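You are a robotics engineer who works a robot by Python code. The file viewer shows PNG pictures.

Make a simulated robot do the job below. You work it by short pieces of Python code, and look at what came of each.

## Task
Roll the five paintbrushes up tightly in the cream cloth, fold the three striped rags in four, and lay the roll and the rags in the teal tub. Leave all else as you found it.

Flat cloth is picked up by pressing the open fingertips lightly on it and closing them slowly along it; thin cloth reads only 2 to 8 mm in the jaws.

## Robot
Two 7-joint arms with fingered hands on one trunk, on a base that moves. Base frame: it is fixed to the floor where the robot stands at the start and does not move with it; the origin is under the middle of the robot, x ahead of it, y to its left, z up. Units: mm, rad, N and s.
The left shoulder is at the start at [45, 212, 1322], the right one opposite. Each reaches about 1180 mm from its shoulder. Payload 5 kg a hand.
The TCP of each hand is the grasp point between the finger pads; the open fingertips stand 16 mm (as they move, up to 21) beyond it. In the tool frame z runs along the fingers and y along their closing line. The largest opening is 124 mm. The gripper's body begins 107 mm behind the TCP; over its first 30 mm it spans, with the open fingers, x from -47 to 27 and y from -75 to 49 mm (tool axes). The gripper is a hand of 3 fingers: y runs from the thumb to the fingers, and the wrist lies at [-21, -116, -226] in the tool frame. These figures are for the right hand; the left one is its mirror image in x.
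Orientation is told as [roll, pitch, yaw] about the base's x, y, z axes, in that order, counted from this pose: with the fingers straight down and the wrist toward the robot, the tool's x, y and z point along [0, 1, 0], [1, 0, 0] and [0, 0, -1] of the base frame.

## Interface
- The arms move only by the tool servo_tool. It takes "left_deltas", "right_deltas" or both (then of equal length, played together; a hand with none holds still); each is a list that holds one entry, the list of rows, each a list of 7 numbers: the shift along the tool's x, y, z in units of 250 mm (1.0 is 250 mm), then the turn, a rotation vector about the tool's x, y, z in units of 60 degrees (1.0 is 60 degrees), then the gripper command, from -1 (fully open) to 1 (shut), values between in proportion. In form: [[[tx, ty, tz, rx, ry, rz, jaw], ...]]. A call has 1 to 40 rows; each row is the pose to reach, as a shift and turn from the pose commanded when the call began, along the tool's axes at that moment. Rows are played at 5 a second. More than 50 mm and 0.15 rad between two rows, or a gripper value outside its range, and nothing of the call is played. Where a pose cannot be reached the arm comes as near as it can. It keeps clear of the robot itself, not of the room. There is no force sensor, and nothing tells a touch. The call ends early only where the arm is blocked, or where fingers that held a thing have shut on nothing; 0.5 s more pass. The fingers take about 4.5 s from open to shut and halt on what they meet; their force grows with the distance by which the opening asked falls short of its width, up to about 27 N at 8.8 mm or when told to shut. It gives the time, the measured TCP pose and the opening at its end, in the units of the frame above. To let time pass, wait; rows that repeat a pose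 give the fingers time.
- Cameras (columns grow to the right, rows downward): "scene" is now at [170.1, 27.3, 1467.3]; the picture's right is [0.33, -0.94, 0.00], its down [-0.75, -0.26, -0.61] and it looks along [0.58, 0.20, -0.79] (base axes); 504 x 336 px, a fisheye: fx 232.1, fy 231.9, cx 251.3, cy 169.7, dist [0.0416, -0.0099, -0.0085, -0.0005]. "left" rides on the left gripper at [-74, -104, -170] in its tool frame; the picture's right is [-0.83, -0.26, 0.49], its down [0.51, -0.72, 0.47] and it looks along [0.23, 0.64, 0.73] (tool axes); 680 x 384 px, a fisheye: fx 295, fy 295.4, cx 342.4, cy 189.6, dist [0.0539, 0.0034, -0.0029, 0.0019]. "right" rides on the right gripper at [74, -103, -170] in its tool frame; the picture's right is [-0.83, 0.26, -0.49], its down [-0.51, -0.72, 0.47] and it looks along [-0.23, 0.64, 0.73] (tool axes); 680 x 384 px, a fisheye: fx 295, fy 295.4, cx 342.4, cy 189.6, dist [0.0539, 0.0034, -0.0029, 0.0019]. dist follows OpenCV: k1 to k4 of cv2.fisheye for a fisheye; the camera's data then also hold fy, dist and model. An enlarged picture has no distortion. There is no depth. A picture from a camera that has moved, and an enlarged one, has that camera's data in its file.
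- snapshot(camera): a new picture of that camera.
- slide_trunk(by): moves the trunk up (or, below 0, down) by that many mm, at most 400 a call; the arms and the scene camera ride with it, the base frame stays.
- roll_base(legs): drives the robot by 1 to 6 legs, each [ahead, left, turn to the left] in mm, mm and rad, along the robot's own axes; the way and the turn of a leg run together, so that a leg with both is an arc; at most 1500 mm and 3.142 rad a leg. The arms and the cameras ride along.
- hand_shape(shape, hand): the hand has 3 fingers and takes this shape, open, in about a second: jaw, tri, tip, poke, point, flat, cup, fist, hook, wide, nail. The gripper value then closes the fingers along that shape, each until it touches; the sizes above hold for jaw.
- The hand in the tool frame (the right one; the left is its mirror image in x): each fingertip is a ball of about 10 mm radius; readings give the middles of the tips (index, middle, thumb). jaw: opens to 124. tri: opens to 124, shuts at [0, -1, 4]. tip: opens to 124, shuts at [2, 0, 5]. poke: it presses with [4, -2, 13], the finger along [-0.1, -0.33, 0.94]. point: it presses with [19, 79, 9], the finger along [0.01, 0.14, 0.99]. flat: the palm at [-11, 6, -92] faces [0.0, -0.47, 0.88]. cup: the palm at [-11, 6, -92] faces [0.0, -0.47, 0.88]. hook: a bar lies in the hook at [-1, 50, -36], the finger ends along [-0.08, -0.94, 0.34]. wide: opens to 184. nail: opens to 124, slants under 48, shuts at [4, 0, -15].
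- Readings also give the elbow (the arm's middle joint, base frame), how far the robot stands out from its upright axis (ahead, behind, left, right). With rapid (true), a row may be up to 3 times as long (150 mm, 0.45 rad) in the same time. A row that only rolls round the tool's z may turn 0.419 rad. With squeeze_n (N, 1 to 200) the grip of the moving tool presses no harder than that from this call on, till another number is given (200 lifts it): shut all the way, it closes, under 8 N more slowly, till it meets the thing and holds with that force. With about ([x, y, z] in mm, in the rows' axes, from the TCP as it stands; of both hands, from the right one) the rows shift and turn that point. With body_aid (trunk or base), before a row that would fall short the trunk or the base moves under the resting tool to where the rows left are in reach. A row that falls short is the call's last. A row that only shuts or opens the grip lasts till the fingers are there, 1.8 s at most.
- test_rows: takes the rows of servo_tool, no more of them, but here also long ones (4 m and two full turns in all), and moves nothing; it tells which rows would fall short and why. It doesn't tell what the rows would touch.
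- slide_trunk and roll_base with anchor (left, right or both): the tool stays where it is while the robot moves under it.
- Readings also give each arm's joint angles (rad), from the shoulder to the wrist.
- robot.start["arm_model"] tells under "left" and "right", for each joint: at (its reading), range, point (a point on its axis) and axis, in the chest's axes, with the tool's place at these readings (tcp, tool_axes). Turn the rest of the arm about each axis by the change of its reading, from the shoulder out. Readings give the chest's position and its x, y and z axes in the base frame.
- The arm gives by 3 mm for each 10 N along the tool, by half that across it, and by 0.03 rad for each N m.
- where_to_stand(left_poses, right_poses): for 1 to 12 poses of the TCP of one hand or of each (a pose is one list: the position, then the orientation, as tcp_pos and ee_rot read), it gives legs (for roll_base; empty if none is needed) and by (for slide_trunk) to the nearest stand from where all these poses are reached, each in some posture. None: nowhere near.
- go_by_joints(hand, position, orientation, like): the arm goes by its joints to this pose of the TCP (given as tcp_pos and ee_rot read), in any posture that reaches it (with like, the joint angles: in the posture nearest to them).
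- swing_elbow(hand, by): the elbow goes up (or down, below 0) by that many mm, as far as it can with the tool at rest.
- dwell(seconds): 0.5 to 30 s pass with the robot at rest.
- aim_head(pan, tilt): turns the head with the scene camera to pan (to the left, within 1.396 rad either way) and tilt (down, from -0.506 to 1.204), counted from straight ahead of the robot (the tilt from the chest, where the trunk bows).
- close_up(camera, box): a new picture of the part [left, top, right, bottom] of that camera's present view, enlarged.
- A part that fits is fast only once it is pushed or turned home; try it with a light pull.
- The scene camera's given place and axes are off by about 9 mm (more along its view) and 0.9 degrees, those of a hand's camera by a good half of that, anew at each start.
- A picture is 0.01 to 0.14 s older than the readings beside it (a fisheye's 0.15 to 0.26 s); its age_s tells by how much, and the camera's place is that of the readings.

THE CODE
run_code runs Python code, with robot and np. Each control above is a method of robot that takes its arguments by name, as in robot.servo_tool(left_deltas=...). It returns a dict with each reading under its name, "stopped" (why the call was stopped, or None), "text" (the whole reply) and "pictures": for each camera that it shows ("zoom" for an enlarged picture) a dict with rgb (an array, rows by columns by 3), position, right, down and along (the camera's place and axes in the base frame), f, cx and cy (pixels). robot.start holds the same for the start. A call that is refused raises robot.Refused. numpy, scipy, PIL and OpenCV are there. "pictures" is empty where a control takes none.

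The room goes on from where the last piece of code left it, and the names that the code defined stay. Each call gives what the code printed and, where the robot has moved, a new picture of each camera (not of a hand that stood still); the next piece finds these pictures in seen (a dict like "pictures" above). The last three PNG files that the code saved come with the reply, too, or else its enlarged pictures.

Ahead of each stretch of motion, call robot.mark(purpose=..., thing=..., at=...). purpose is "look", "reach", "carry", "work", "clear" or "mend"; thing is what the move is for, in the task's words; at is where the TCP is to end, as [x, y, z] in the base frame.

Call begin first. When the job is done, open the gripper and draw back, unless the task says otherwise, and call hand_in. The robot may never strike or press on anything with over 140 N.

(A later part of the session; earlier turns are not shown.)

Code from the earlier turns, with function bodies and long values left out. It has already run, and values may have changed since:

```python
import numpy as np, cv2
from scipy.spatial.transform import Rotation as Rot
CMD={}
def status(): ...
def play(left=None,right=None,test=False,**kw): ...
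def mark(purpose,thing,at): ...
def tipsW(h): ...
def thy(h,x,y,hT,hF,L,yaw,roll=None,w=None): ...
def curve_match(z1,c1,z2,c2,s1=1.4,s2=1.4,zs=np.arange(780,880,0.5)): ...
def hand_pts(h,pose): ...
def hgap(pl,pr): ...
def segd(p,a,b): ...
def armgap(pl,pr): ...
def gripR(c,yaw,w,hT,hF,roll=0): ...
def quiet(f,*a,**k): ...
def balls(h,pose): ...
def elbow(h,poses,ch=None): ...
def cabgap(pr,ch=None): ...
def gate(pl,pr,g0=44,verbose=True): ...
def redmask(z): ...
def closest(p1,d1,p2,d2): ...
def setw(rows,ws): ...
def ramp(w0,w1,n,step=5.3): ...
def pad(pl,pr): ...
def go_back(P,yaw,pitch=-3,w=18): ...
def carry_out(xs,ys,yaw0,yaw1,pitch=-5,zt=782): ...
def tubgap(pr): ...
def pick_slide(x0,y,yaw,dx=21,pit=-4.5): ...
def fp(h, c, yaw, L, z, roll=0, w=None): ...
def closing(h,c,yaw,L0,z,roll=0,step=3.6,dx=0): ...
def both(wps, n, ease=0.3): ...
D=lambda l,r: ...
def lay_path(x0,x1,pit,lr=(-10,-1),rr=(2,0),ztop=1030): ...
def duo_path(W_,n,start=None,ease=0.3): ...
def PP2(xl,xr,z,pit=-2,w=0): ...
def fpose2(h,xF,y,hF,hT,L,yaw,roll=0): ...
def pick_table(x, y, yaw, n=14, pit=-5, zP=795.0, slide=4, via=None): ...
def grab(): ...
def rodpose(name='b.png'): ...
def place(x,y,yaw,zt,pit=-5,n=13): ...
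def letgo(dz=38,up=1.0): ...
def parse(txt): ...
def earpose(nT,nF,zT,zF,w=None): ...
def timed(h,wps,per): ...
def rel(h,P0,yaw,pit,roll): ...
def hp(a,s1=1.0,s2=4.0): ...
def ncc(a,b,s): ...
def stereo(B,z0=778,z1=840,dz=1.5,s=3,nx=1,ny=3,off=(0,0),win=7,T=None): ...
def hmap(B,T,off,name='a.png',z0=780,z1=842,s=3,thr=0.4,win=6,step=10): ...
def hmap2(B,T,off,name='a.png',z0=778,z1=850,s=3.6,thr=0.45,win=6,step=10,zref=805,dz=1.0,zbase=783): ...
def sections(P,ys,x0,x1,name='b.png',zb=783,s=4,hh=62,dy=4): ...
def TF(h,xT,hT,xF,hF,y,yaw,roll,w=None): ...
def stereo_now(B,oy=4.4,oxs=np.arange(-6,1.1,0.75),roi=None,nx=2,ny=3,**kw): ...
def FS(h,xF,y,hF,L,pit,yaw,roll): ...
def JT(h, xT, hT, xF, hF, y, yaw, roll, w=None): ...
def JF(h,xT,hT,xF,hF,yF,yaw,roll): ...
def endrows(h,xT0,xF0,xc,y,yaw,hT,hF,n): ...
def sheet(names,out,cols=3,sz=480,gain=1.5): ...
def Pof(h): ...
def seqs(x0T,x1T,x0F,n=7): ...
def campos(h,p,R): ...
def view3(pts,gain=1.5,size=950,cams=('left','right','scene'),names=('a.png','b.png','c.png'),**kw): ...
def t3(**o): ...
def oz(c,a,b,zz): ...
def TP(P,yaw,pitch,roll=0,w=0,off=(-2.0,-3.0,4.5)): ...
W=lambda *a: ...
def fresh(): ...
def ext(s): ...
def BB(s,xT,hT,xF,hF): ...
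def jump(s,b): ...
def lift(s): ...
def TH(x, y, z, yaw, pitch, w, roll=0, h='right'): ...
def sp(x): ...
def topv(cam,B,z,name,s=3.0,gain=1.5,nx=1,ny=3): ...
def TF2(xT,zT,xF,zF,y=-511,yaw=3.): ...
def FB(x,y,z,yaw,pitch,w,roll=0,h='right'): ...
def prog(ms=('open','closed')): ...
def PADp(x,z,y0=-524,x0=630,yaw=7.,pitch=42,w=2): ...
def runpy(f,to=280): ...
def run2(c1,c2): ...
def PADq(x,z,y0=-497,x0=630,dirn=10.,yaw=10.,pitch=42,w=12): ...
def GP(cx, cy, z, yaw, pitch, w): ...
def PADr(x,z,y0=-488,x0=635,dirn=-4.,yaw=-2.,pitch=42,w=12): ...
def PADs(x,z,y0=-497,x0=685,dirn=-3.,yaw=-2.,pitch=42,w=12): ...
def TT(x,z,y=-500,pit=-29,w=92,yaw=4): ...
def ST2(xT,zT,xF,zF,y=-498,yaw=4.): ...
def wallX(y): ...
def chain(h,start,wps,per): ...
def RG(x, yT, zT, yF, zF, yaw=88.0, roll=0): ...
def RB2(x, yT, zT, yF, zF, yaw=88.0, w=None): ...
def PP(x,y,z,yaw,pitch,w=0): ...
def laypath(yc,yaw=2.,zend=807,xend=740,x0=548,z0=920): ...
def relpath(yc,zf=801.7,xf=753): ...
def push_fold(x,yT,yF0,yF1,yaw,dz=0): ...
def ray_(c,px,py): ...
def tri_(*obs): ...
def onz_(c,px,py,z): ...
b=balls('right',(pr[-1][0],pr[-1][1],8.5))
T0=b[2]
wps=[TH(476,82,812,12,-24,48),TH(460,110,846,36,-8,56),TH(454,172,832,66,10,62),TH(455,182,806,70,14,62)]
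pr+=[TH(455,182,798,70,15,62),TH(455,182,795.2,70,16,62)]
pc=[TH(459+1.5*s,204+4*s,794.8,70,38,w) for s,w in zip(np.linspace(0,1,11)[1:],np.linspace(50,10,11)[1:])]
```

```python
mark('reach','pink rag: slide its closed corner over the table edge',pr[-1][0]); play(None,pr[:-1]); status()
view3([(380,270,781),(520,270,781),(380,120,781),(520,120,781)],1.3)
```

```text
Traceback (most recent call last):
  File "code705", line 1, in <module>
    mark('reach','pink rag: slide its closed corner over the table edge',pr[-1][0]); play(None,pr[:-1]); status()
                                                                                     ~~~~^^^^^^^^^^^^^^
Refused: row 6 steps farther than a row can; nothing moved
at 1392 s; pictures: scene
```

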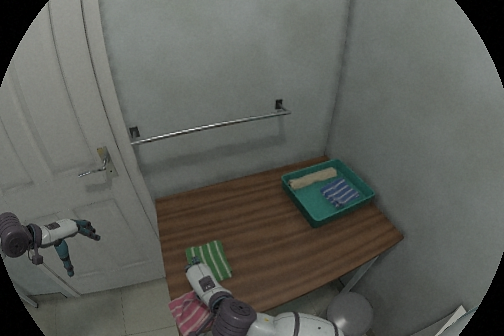

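```python
def steps(h,ps):
    q=[tuple(CMD[h])]+list(ps)
    return round(max(np.linalg.norm(b[0]-a[0]) for a,b in zip(q,q[1:]))), round(max(Rot.from_matrix(a[1].T@b[1]).magnitude() for a,b in zip(q,q[1:])),3)
pr=timed('right',wps,[2,5,6,3])
pr+=[TH(455,182,798,70,15,62),TH(455,182,795.2,70,16,62)]
for s in np.linspace(0,1,5)[1:]: pr.append(TH(455+4*s,182+22*s,795,70,16+22*s,62-12*s))
print(steps('right',pr))
mark('reach','pink rag: slide its closed corner over the table edge',pr[-1][0]); play(None,pr); status()
view3([(380,270,781),(520,270,781),(380,120,781),(520,120,781)],1.3)
```

```text
(16, 0.127)
left W [614.7 427.6 952.2] ypr [-34.9   0.    0. ] w 120.1 | cmd-meas [-0.7 -2.9  0.9] [ 0.1 -0.1  0. ] elbow [ 214.  778. 1331.] q [1.92, 1.56, -2.06, 2.13, 1.17, -0.6, 0.29]
right W [469.3 234.4 777.1] ypr [70.  38.1  0.3] w 47.2 | cmd-meas [ 0.3 -1.3 -0.1] [ 0.  -0.2  0.2] elbow [ 361. -147. 1012.] q [1.05, 0.04, -1.44, 1.6, 0.8, -1.68, 0.07]
t 1397.0 stopped None trunk [-528.0, 35.0]
at 1397 s; pictures: scene, right, a.png, b.png, c.png
```

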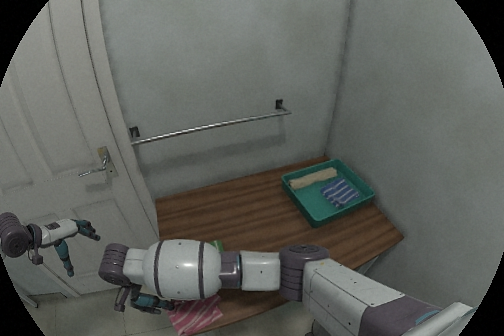

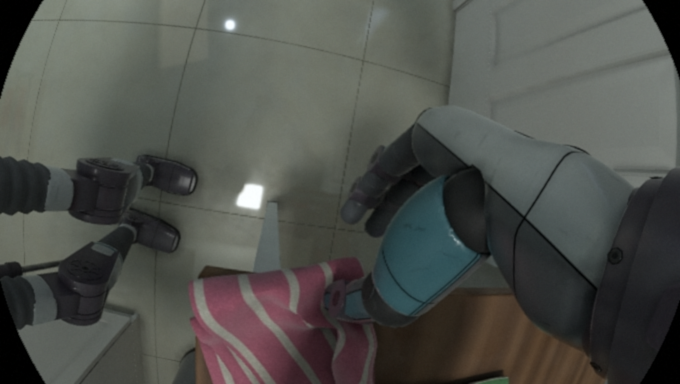

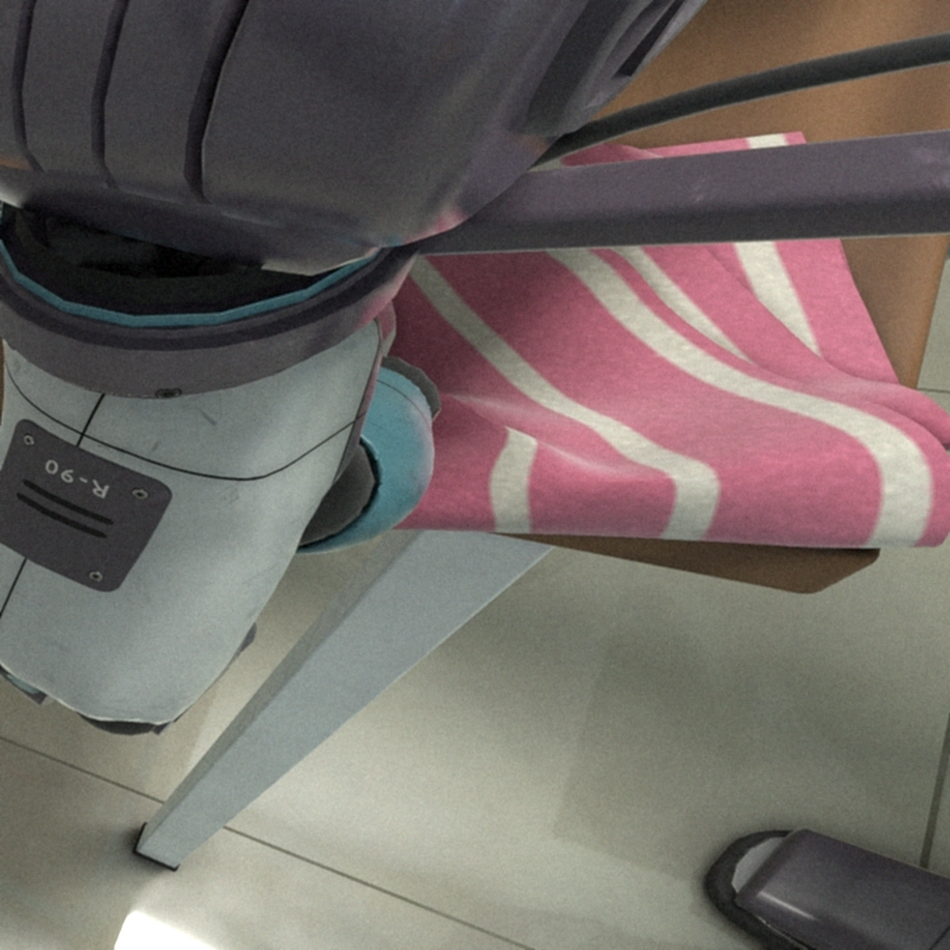

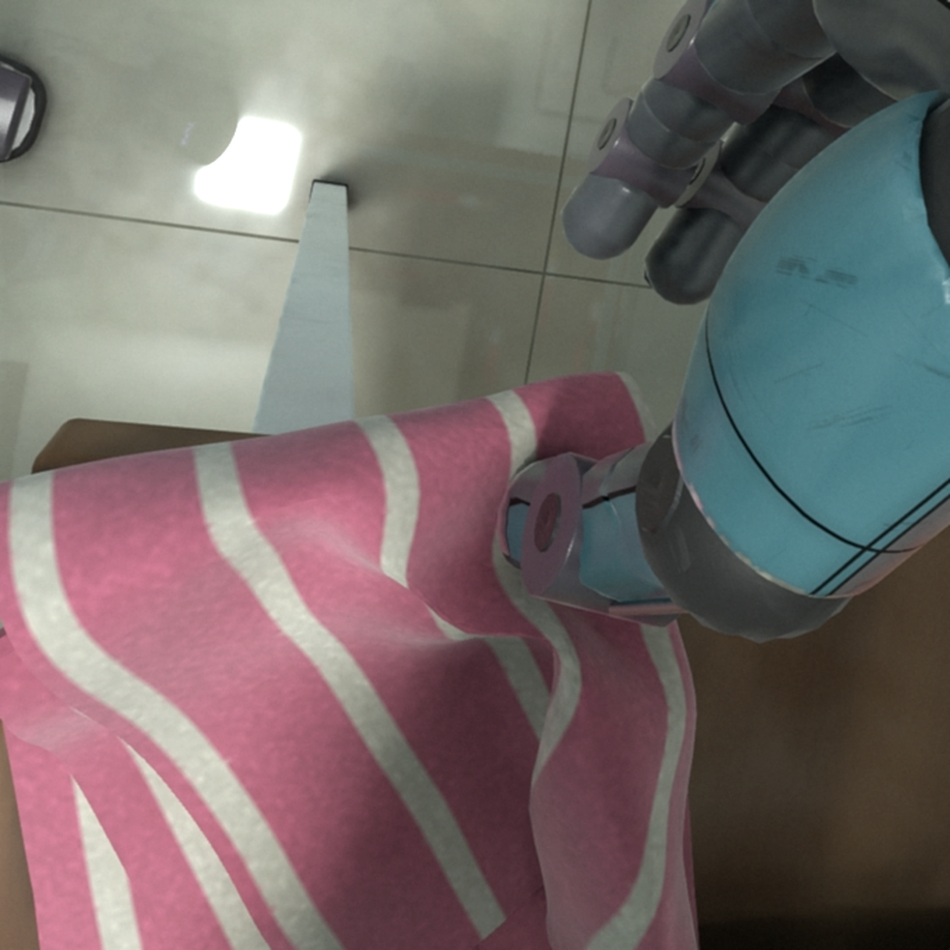

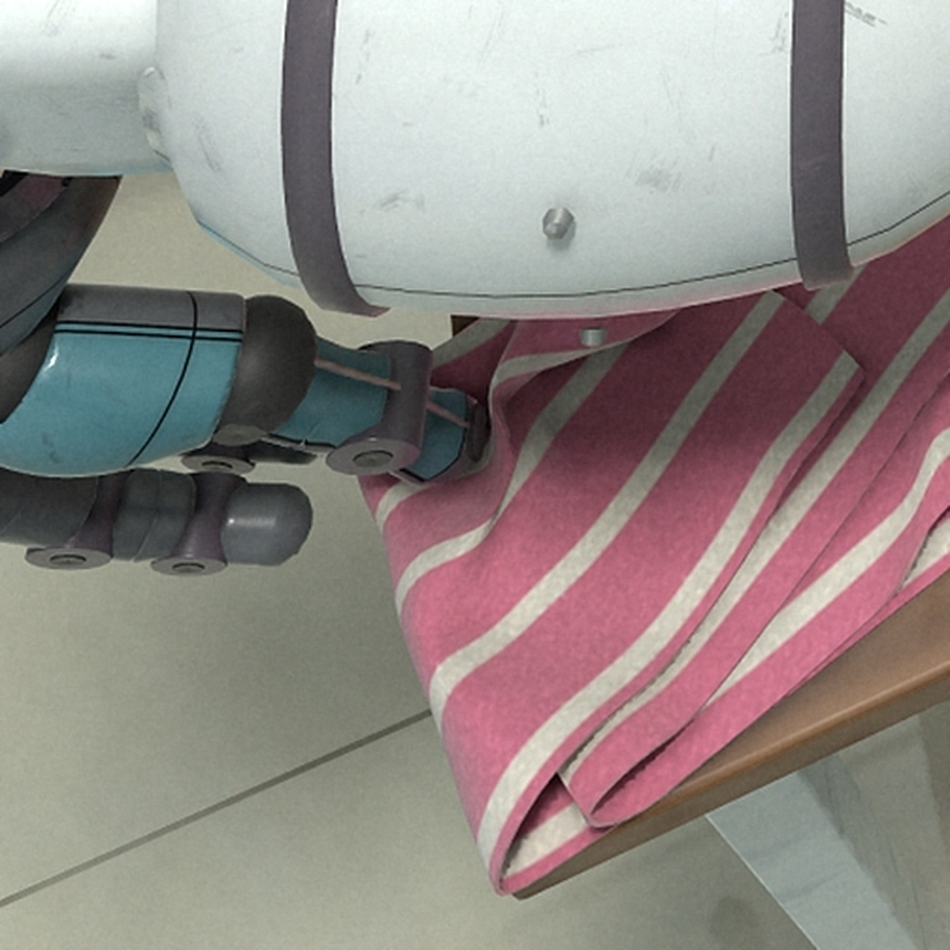

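```python
print(onz_('right',622,373,787), onz_('right',500,392,787), tipsW('right'))
pc=[TH(459+1.5*s,204+5*s,794.8,70,38,w) for s,w in zip(np.linspace(0,1,9)[1:],np.linspace(50,10,9)[1:])]
pc+=[(pc[-1][0],pc[-1][1],5),(pc[-1][0],pc[-1][1],0),(pc[-1][0],pc[-1][1],0)]
mark('reach','pink rag: grip its closed corner',pc[-1][0]); play(None,pc,squeeze_n=15); status()
view3([(380,270,781),(520,270,781),(380,120,781),(520,120,781)],1.3,cams=('right','scene'))
```

```text
[468.9 234.  787. ] [445.4 227.5 787. ] [[469.4 259.7 752.9]
 [492.5 252.1 752.7]
 [459.  206.7 793.9]]
left W [614.5 426.9 952.7] ypr [-34.9   0.    0. ] w 120.1 | cmd-meas [-0.4 -2.3  0.4] [ 0.1 -0.1  0. ] elbow [ 213.  778. 1331.] q [1.92, 1.56, -2.06, 2.13, 1.17, -0.6, 0.29]
right W [465.9 223.7 788.3] ypr [70.  37.9  0.2] w 9.4 | cmd-meas [-0.5 -1.  -0.1] [-0.2 -0.1  0.1] elbow [ 359. -159. 1013.] q [1.05, 0.07, -1.42, 1.64, 0.81, -1.7, 0.08]
t 1399.7 stopped None trunk [-528.0, 35.0]
at 1400 s; pictures: scene, right, a.png, b.png
```

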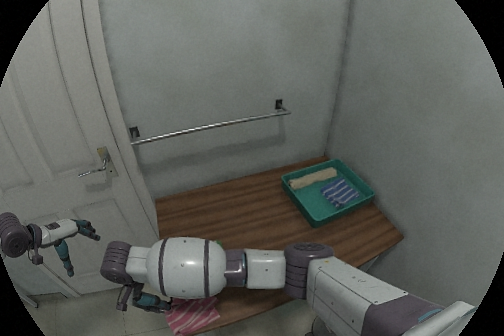

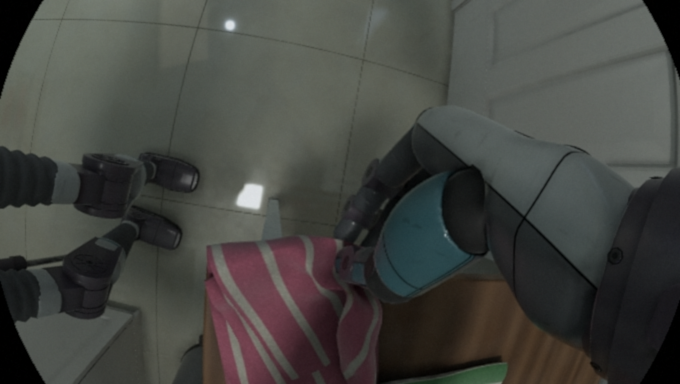

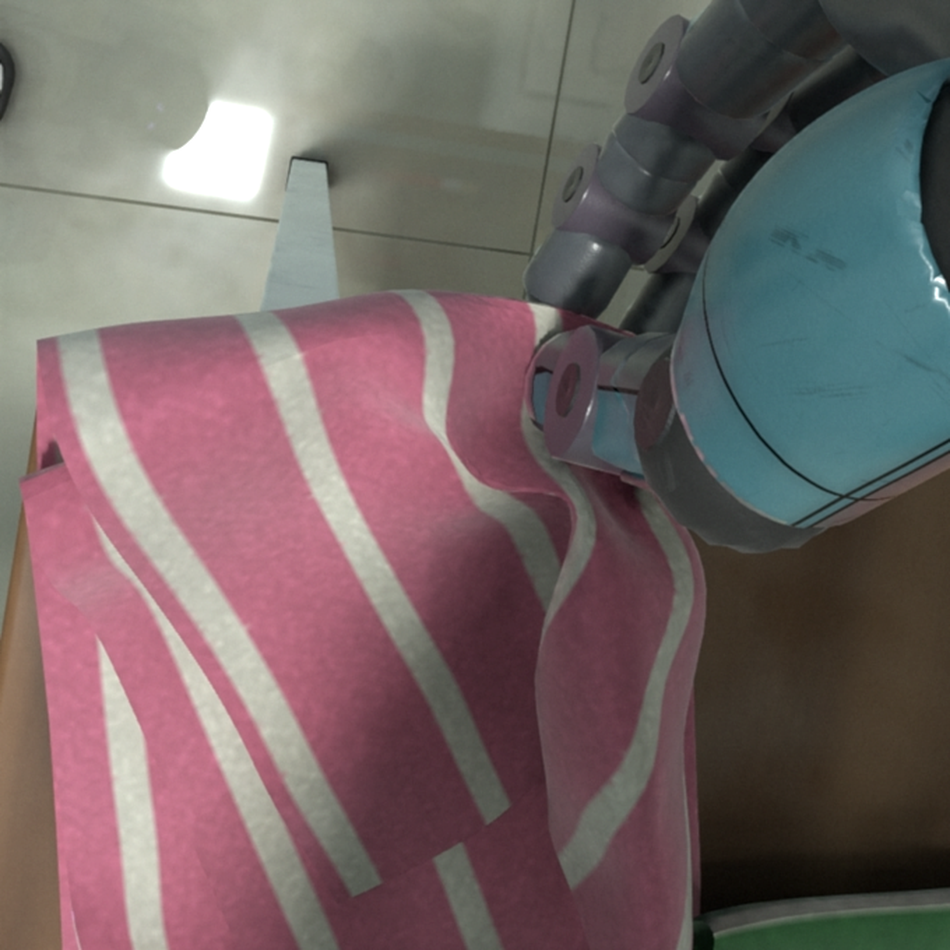

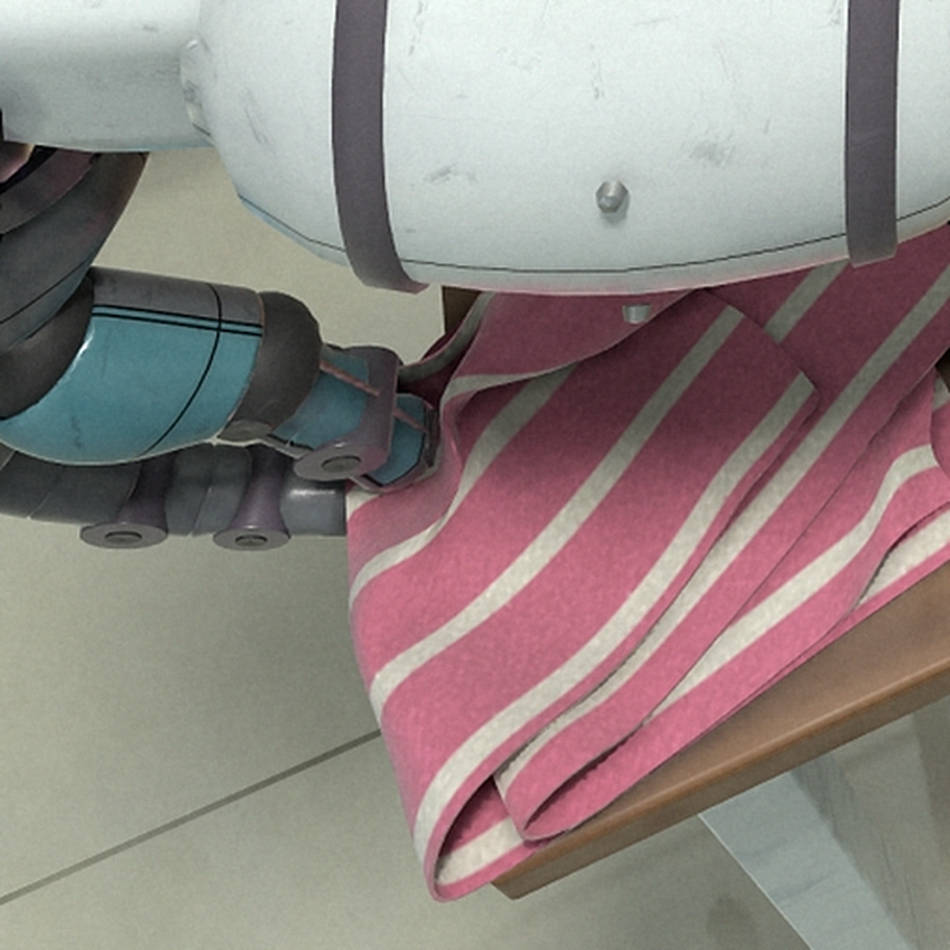

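```python
wps=[PP(464,214,812,70,34),PP(460,180,890,70,18),PP(470,130,965,68,5),PP(495,85,1000,64,0)]
pr=timed('right',wps,[2,4,4,3]); print(steps('right',pr))
if gate([tuple(CMD['left'])],pr):
    mark('carry','pink rag',pr[-1][0]); play(None,pr); status()
    view3([(400,160,1010),(590,160,1010),(400,10,1010),(590,10,1010),(400,160,800),(590,10,800)],1.3)
```

```text
(24, 0.077)
left err 0.0 margin [1.04, 1.01, 0.5, 0.38, 1.7, 1.4, 2.7] elbowY 777.0 wristY 508.0 max dw 0
right err 0.3 margin [1.91, 0.49, 1.16, 0.27, 1.83, 0.31, 2.91] elbowY -387.0 wristY -28.0 max dw 0.0
camgap 220 | hgap 137 arm 187 cab 364 -> True
left W [614.3 426.6 952.7] ypr [-34.9   0.    0. ] w 120.1 | cmd-meas [-0.2 -1.9  0.4] [ 0.1 -0.1  0. ] elbow [ 213.  778. 1331.] q [1.92, 1.56, -2.06, 2.13, 1.17, -0.6, 0.29]
right W [ 495.    85.6 1004.5] ypr [64.   0.   0.2] w 7.0 | cmd-meas [ 0.  -0.6 -0.1] [-0.1 -0.2  0. ] elbow [ 273. -386. 1053.] q [1.01, 0.57, -0.96, 2.24, 1.04, -1.38, 0.04]
t 1402.8 stopped None trunk [-528.0, 35.0]
at 1405 s; pictures: scene, right, a.png, b.png, c.png
```

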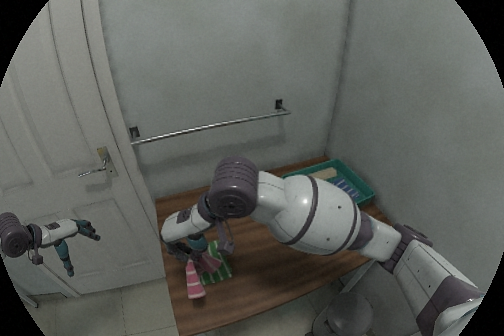

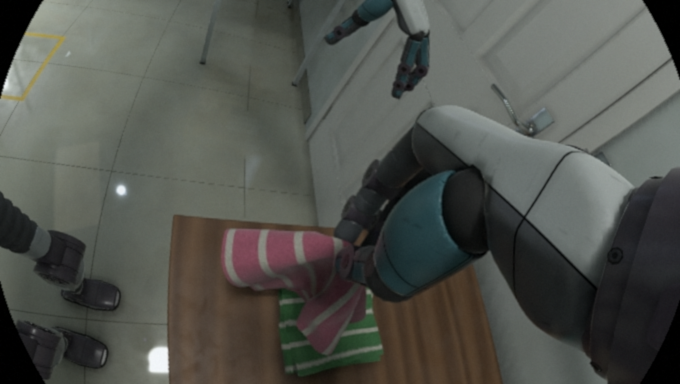

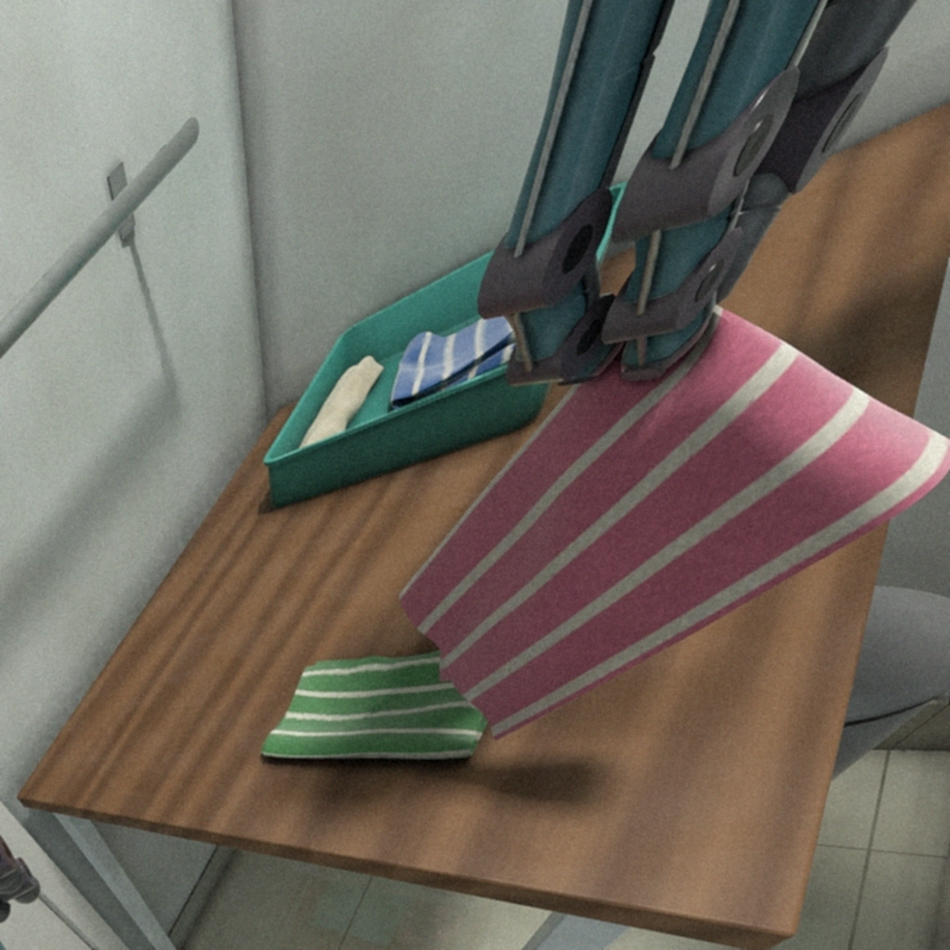

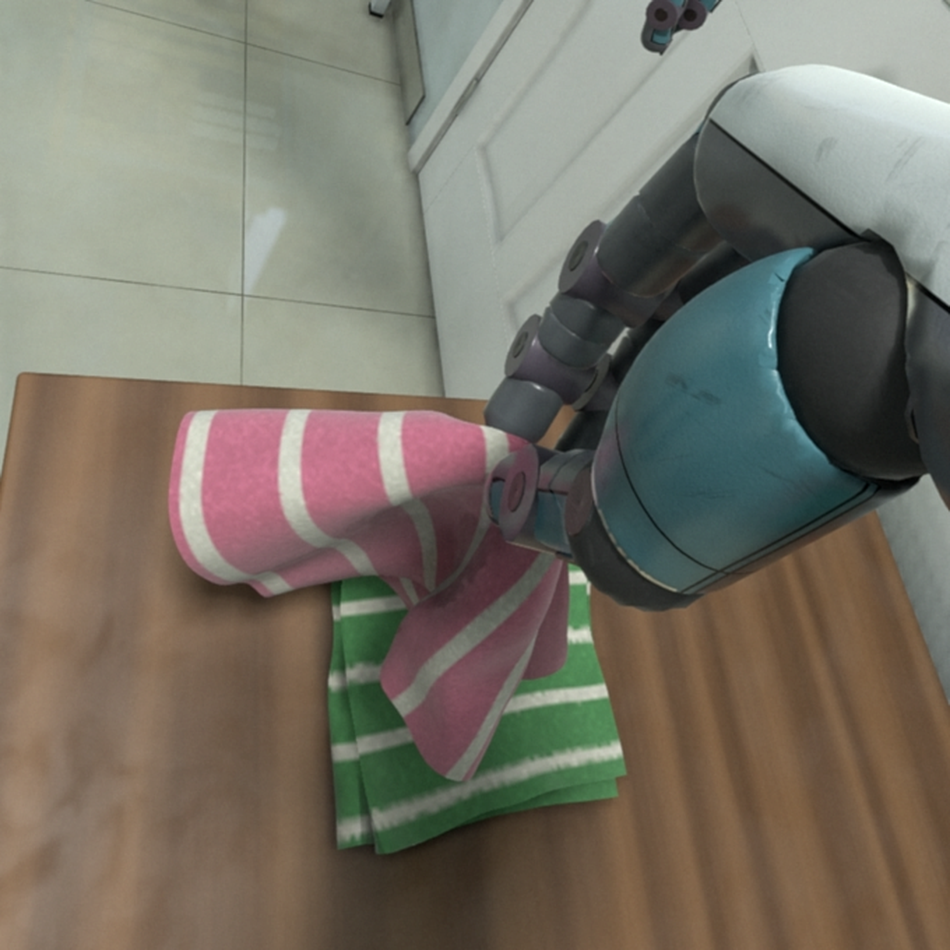

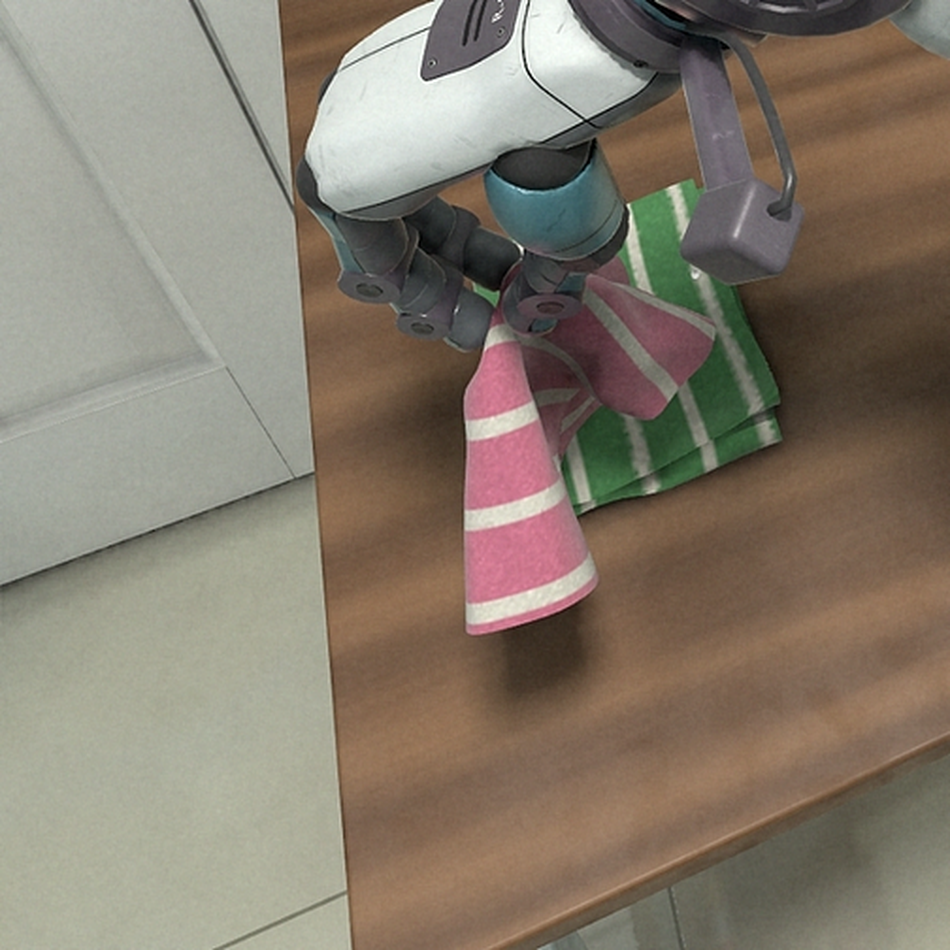

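```python
c1=tri_(('scene',470,632),('right',188,412)); print('fold near corner',c1)
print('top flap tip',tri_(('scene',714,338),('right',465,781)))
print('L1 crease corner',tri_(('left',400,598),('right',562,672)))
# L1 free corner: on the left ray at 150 mm from the fold corner
p,d=ray_('left',495,738)
for t in range(380,520,20):
    q=p+d*t; print(np.round(q), round(np.linalg.norm(q-c1[0])), round(np.linalg.norm(q-np.array([495,85,1000]))))
```

```text
fold near corner (array([417.2, 126.9, 930.4]), [0.3, 0.3])
top flap tip (array([634. ,   1.3, 658.9]), [0.8, 0.8])
L1 crease corner (array([578.9,  43.6, 873.6]), [1.0, 1.0])
[498. 159. 858.] 113 161
[498. 145. 843.] 120 168
[499. 131. 829.] 130 177
[499. 117. 815.] 142 187
[500. 103. 801.] 155 200
[500.  88. 787.] 170 213
[501.  74. 773.] 186 227
at 1405 s; pictures: none, as the robot has not moved
```

```python
wps=[PP(520,20,1040,54,0),PP(570,-170,1058,18,0),PP(604,-325,1048,-18,4),PP(626,-388,1005,-32,9),PP(667,-419,956,-34,16),PP(708,-447,900,-34,24)]
pr=timed('right',wps,[4,6,6,4,4,4]); print(steps('right',pr))
fin=[PP(735,-468,848,-34,28),PP(744,-480,812,-34,26)]
ok=gate([tuple(CMD['left'])],pr+fin)
status()
```

```text
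(35, 0.121)
left err 0.0 margin [1.05, 1.01, 0.5, 0.38, 1.7, 1.4, 2.7] elbowY 777.0 wristY 508.0 max dw 0
right err 0.2 margin [1.82, 0.99, 1.63, 0.25, 1.79, 0.42, 2.07] elbowY -523.0 wristY -496.0 max dw 0.0
camgap 423 | hgap 280 arm 478 cab 332 -> True
left W [614.3 426.6 952.7] ypr [-34.9   0.    0. ] w 120.1 | cmd-meas [-0.2 -1.9  0.4] [ 0.1 -0.1  0. ] elbow [ 213.  778. 1331.] q [1.92, 1.56, -2.06, 2.13, 1.17, -0.6, 0.29]
right W [ 495.    85.6 1004.5] ypr [64.   0.   0.2] w 7.0 | cmd-meas [ 0.  -0.6 -0.1] [-0.1 -0.2  0. ] elbow [ 273. -386. 1053.] q [1.01, 0.57, -0.96, 2.24, 1.04, -1.38, 0.04]
t 1402.8 stopped None trunk [-528.0, 35.0]
at 1405 s; pictures: none, as the robot has not moved
```

```python
mark('carry','pink rag into the teal tub',fin[-1][0]); play(None,pr); status()
TUBP=[(570,-330,838),(860,-330,838),(570,-680,838),(860,-680,838)]
view3([(570,-330,838),(800,-330,838),(570,-540,838),(800,-540,838),(700,-440,920)],1.4)
```

```text
left W [614.4 426.9 953. ] ypr [-34.9   0.    0. ] w 120.1 | cmd-meas [-0.4 -2.2  0.1] [ 0.1 -0.1  0. ] elbow [ 214.  778. 1332.] q [1.92, 1.56, -2.06, 2.13, 1.17, -0.6, 0.29]
right W [ 709.6 -446.4  904.8] ypr [-33.9  24.    0. ] w 7.0 | cmd-meas [-0.1 -1.6 -0.8] [-0.  -0.  -0.1] elbow [ 246. -457. 1116.] q [1.07, 0.75, -0.66, 1.29, 0.83, -1.53, 0.65]
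t 1411.1 stopped None trunk [-528.0, 35.0]
at 1411 s; pictures: scene, right, a.png, b.png, c.png
```

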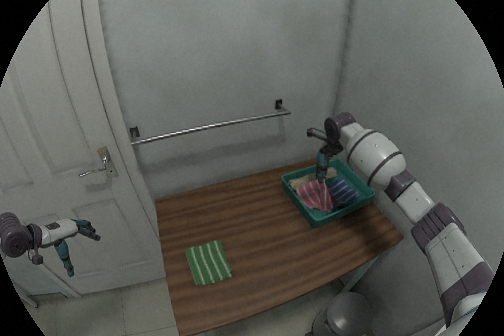

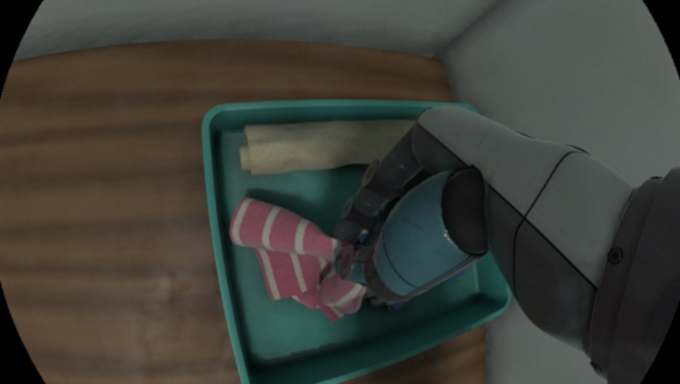

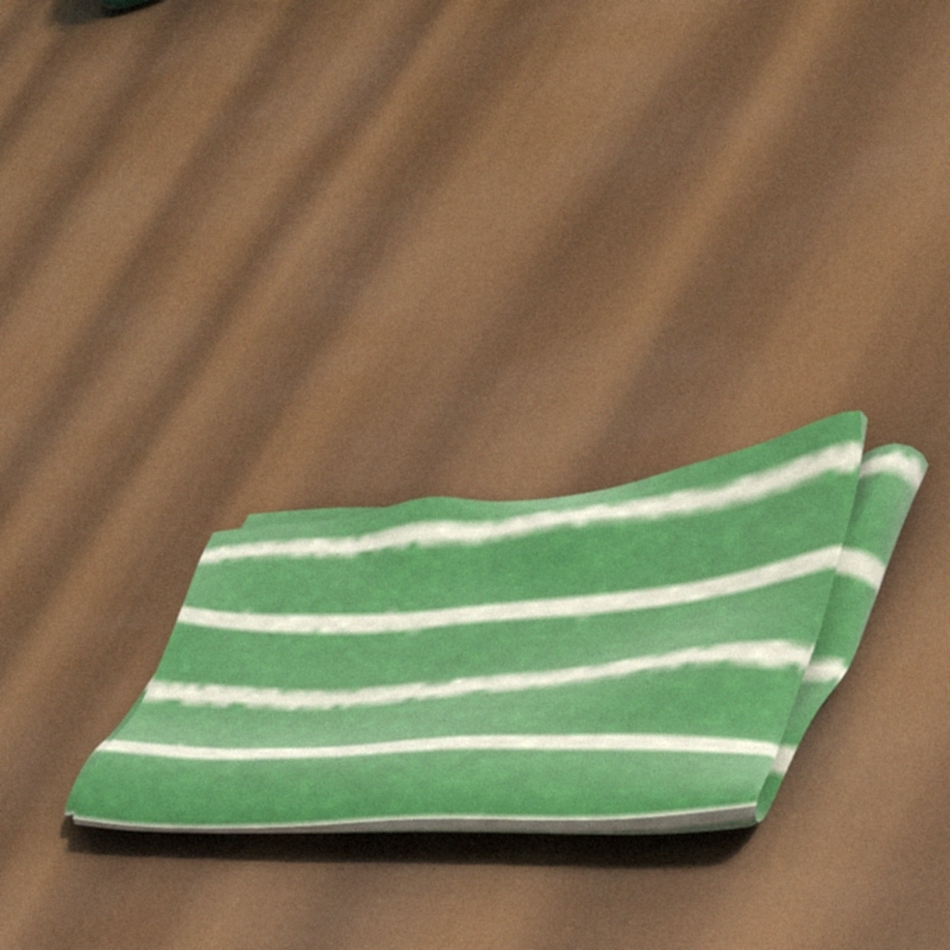

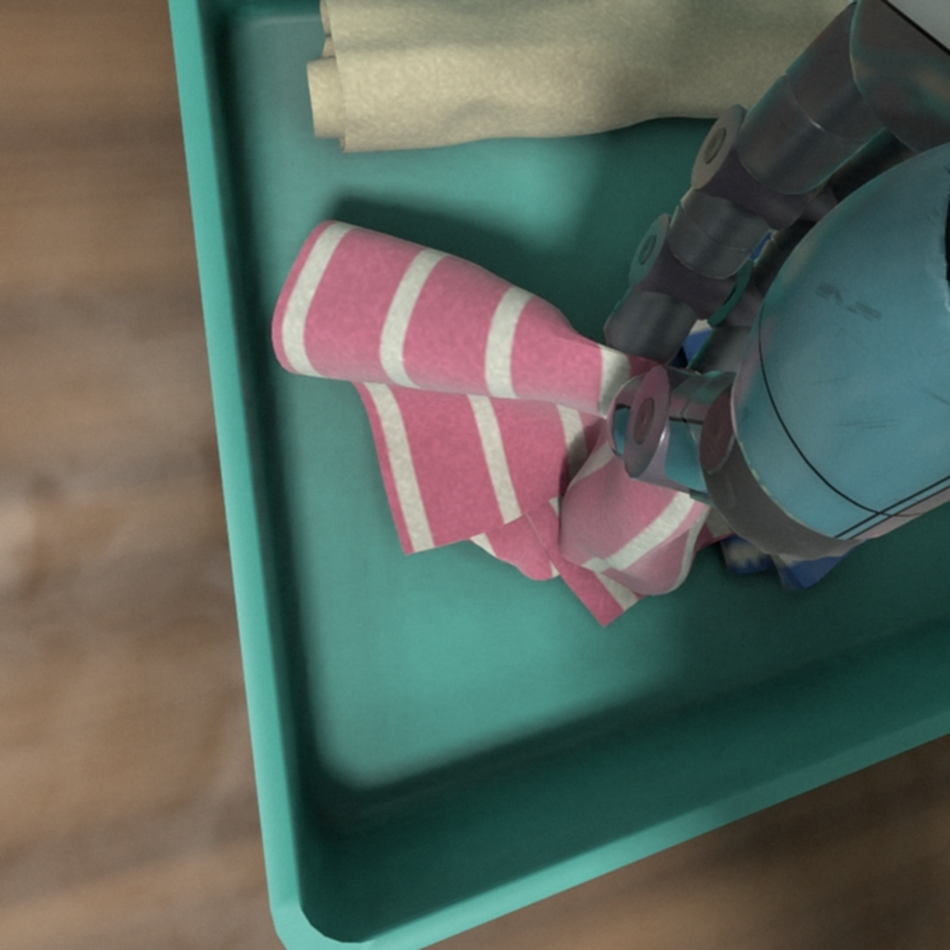

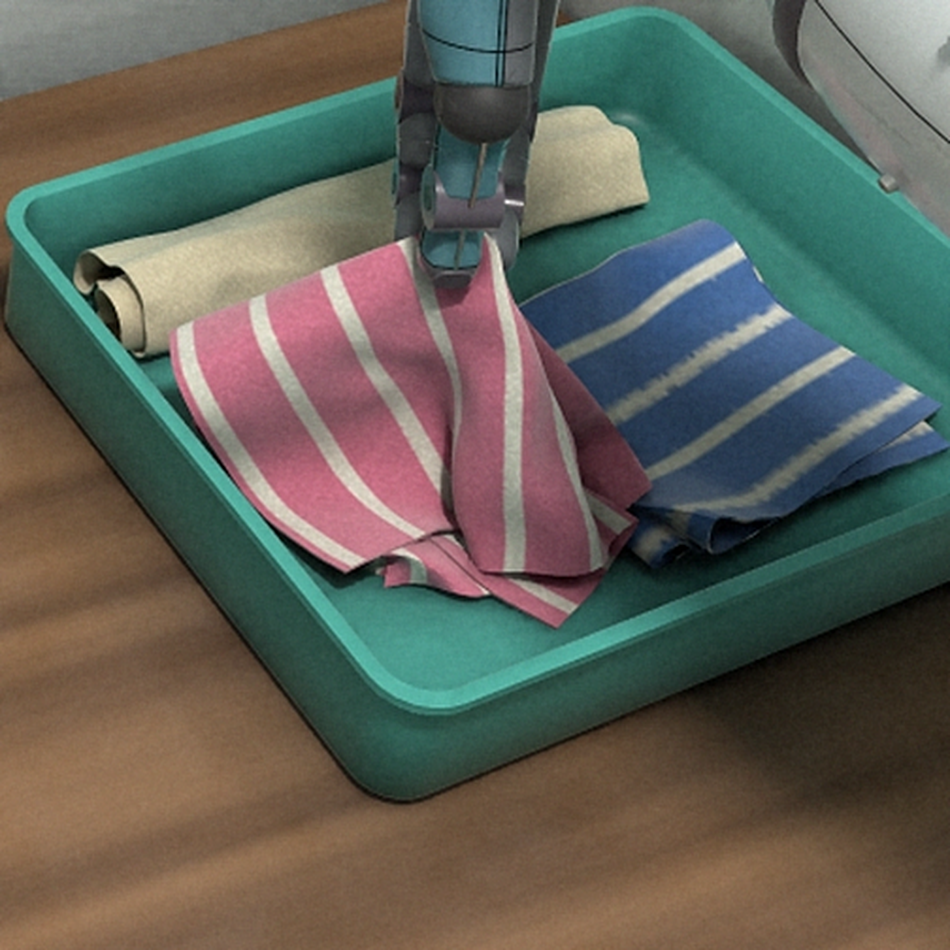

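```python
view3([(610,-370,790),(720,-370,790),(610,-490,790),(720,-490,790)],1.8,cams=('right','scene'))
```

```text
at 1411 s; pictures: a.png, b.png
```

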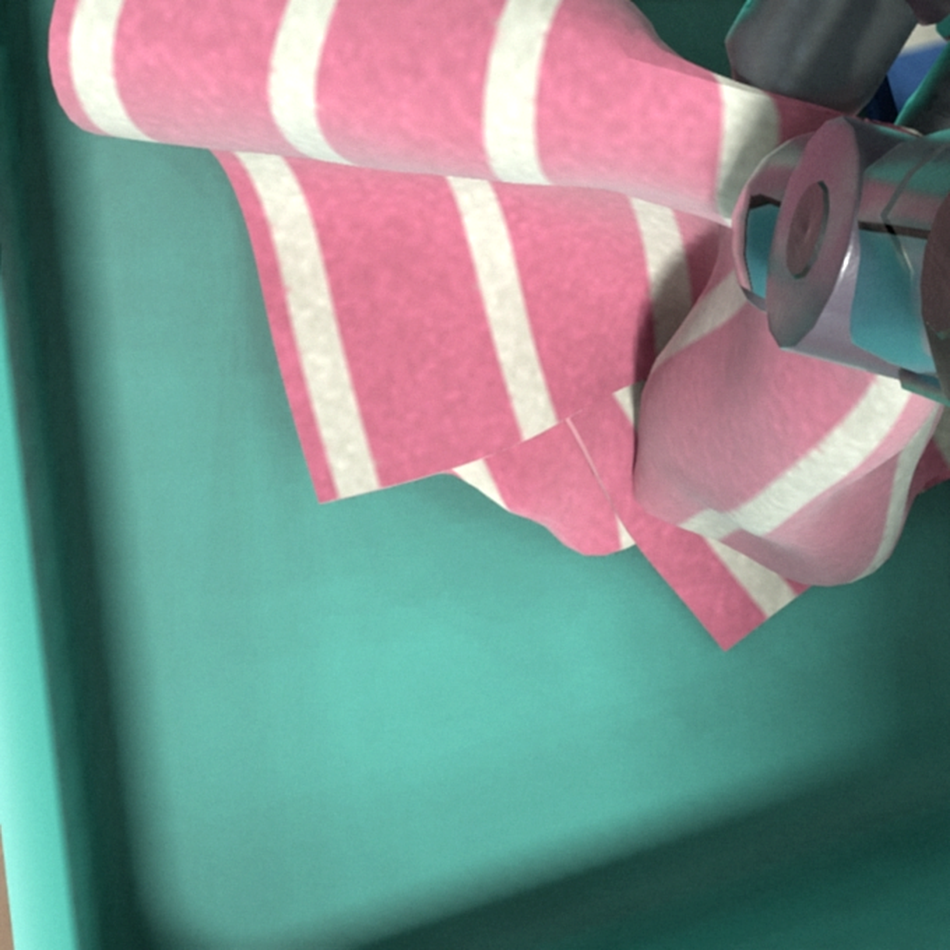

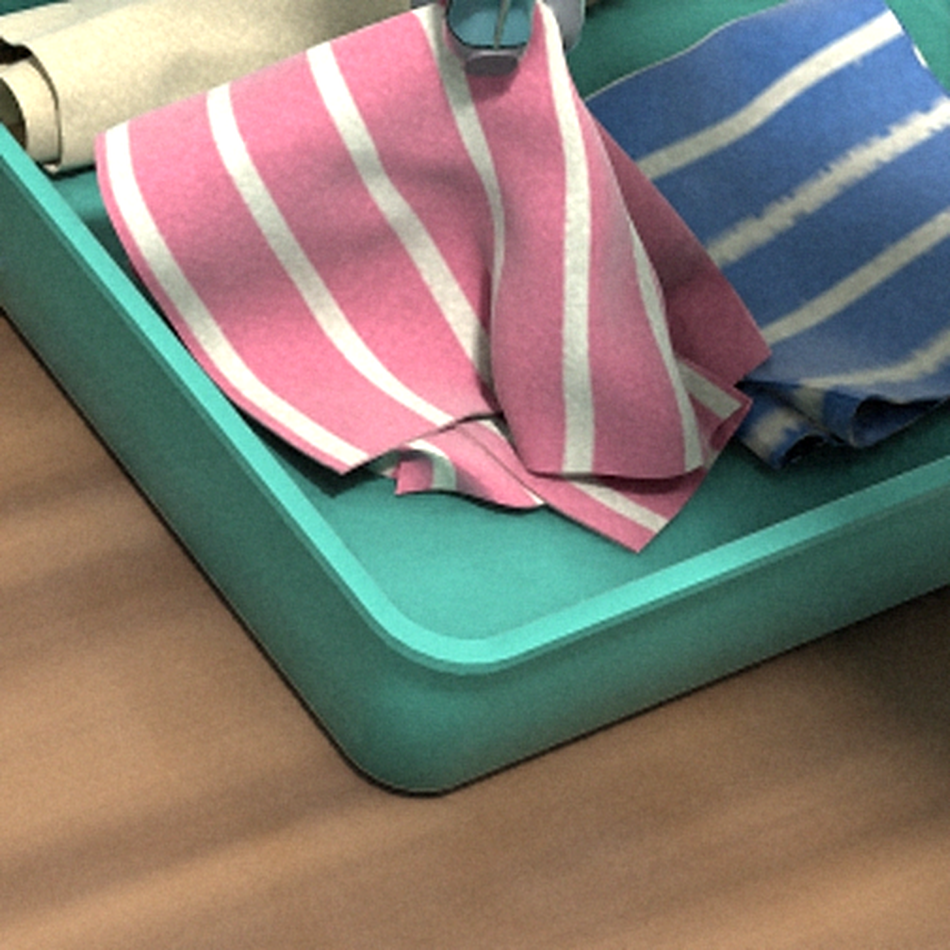

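```python
wps=[PP(684,-432,975,-30,12),PP(635,-398,1046,-14,3),PP(535,-345,1048,14,2),PP(448,-296,1008,36,6),PP(442,-252,974,46,12),PP(472,-200,938,54,18),PP(510,-144,882,56,24),PP(542,-96,830,56,28),PP(556,-75,802,56,26)]
pr=timed('right',wps,[3,4,5,5,4,4,4,3,3]); print(len(pr),steps('right',pr))
ok=gate([tuple(CMD['left'])],pr)
```

```text
35 (28, 0.1)
left err 0.0 margin [1.05, 1.01, 0.5, 0.38, 1.7, 1.4, 2.7] elbowY 777.0 wristY 508.0 max dw 0
right err 0.2 margin [1.74, 0.98, 1.58, 0.26, 1.47, 0.42, 2.25] elbowY -576.0 wristY -444.0 max dw 0.0
camgap 485 | hgap 385 arm 470 cab 301 -> False
at 1411 s; pictures: none, as the robot has not moved
```

```python
wps[2]=PP(535,-338,1048,12,2); wps[3]=PP(448,-292,1008,34,6)
pr=timed('right',wps,[3,4,5,5,4,4,4,3,3]); gate([tuple(CMD['left'])],pr)
mark('mend','pink rag: lay it on the table to set its corners',pr[-1][0]); play(None,pr); status()
view3([(380,-40,781),(600,-40,781),(380,-260,781),(600,-260,781)],1.3)
```

```text
left err 0.0 margin [1.05, 1.01, 0.5, 0.38, 1.7, 1.4, 2.7] elbowY 777.0 wristY 508.0 max dw 0
right err 0.2 margin [1.74, 0.98, 1.58, 0.25, 1.51, 0.42, 2.25] elbowY -575.0 wristY -444.0 max dw 0.0
camgap 485 | hgap 385 arm 470 cab 301 -> False
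left W [614.6 426.9 952.7] ypr [-34.9   0.    0. ] w 120.1 | cmd-meas [-0.5 -2.2  0.4] [ 0.1 -0.1  0. ] elbow [ 214.  778. 1332.] q [1.92, 1.56, -2.07, 2.13, 1.17, -0.6, 0.29]
right W [557.6 -72.9 806.2] ypr [56.2 26.3 -0.1] w 6.9 | cmd-meas [-0.6 -0.5 -0.2] [ 0.3 -0.1 -0.3] elbow [ 243. -382. 1027.] q [0.91, 0.58, -1.0, 1.81, 0.89, -1.51, -0.19]
t 1418.9 stopped None trunk [-528.0, 35.0]
at 1419 s; pictures: scene, right, a.png, b.png, c.png
```

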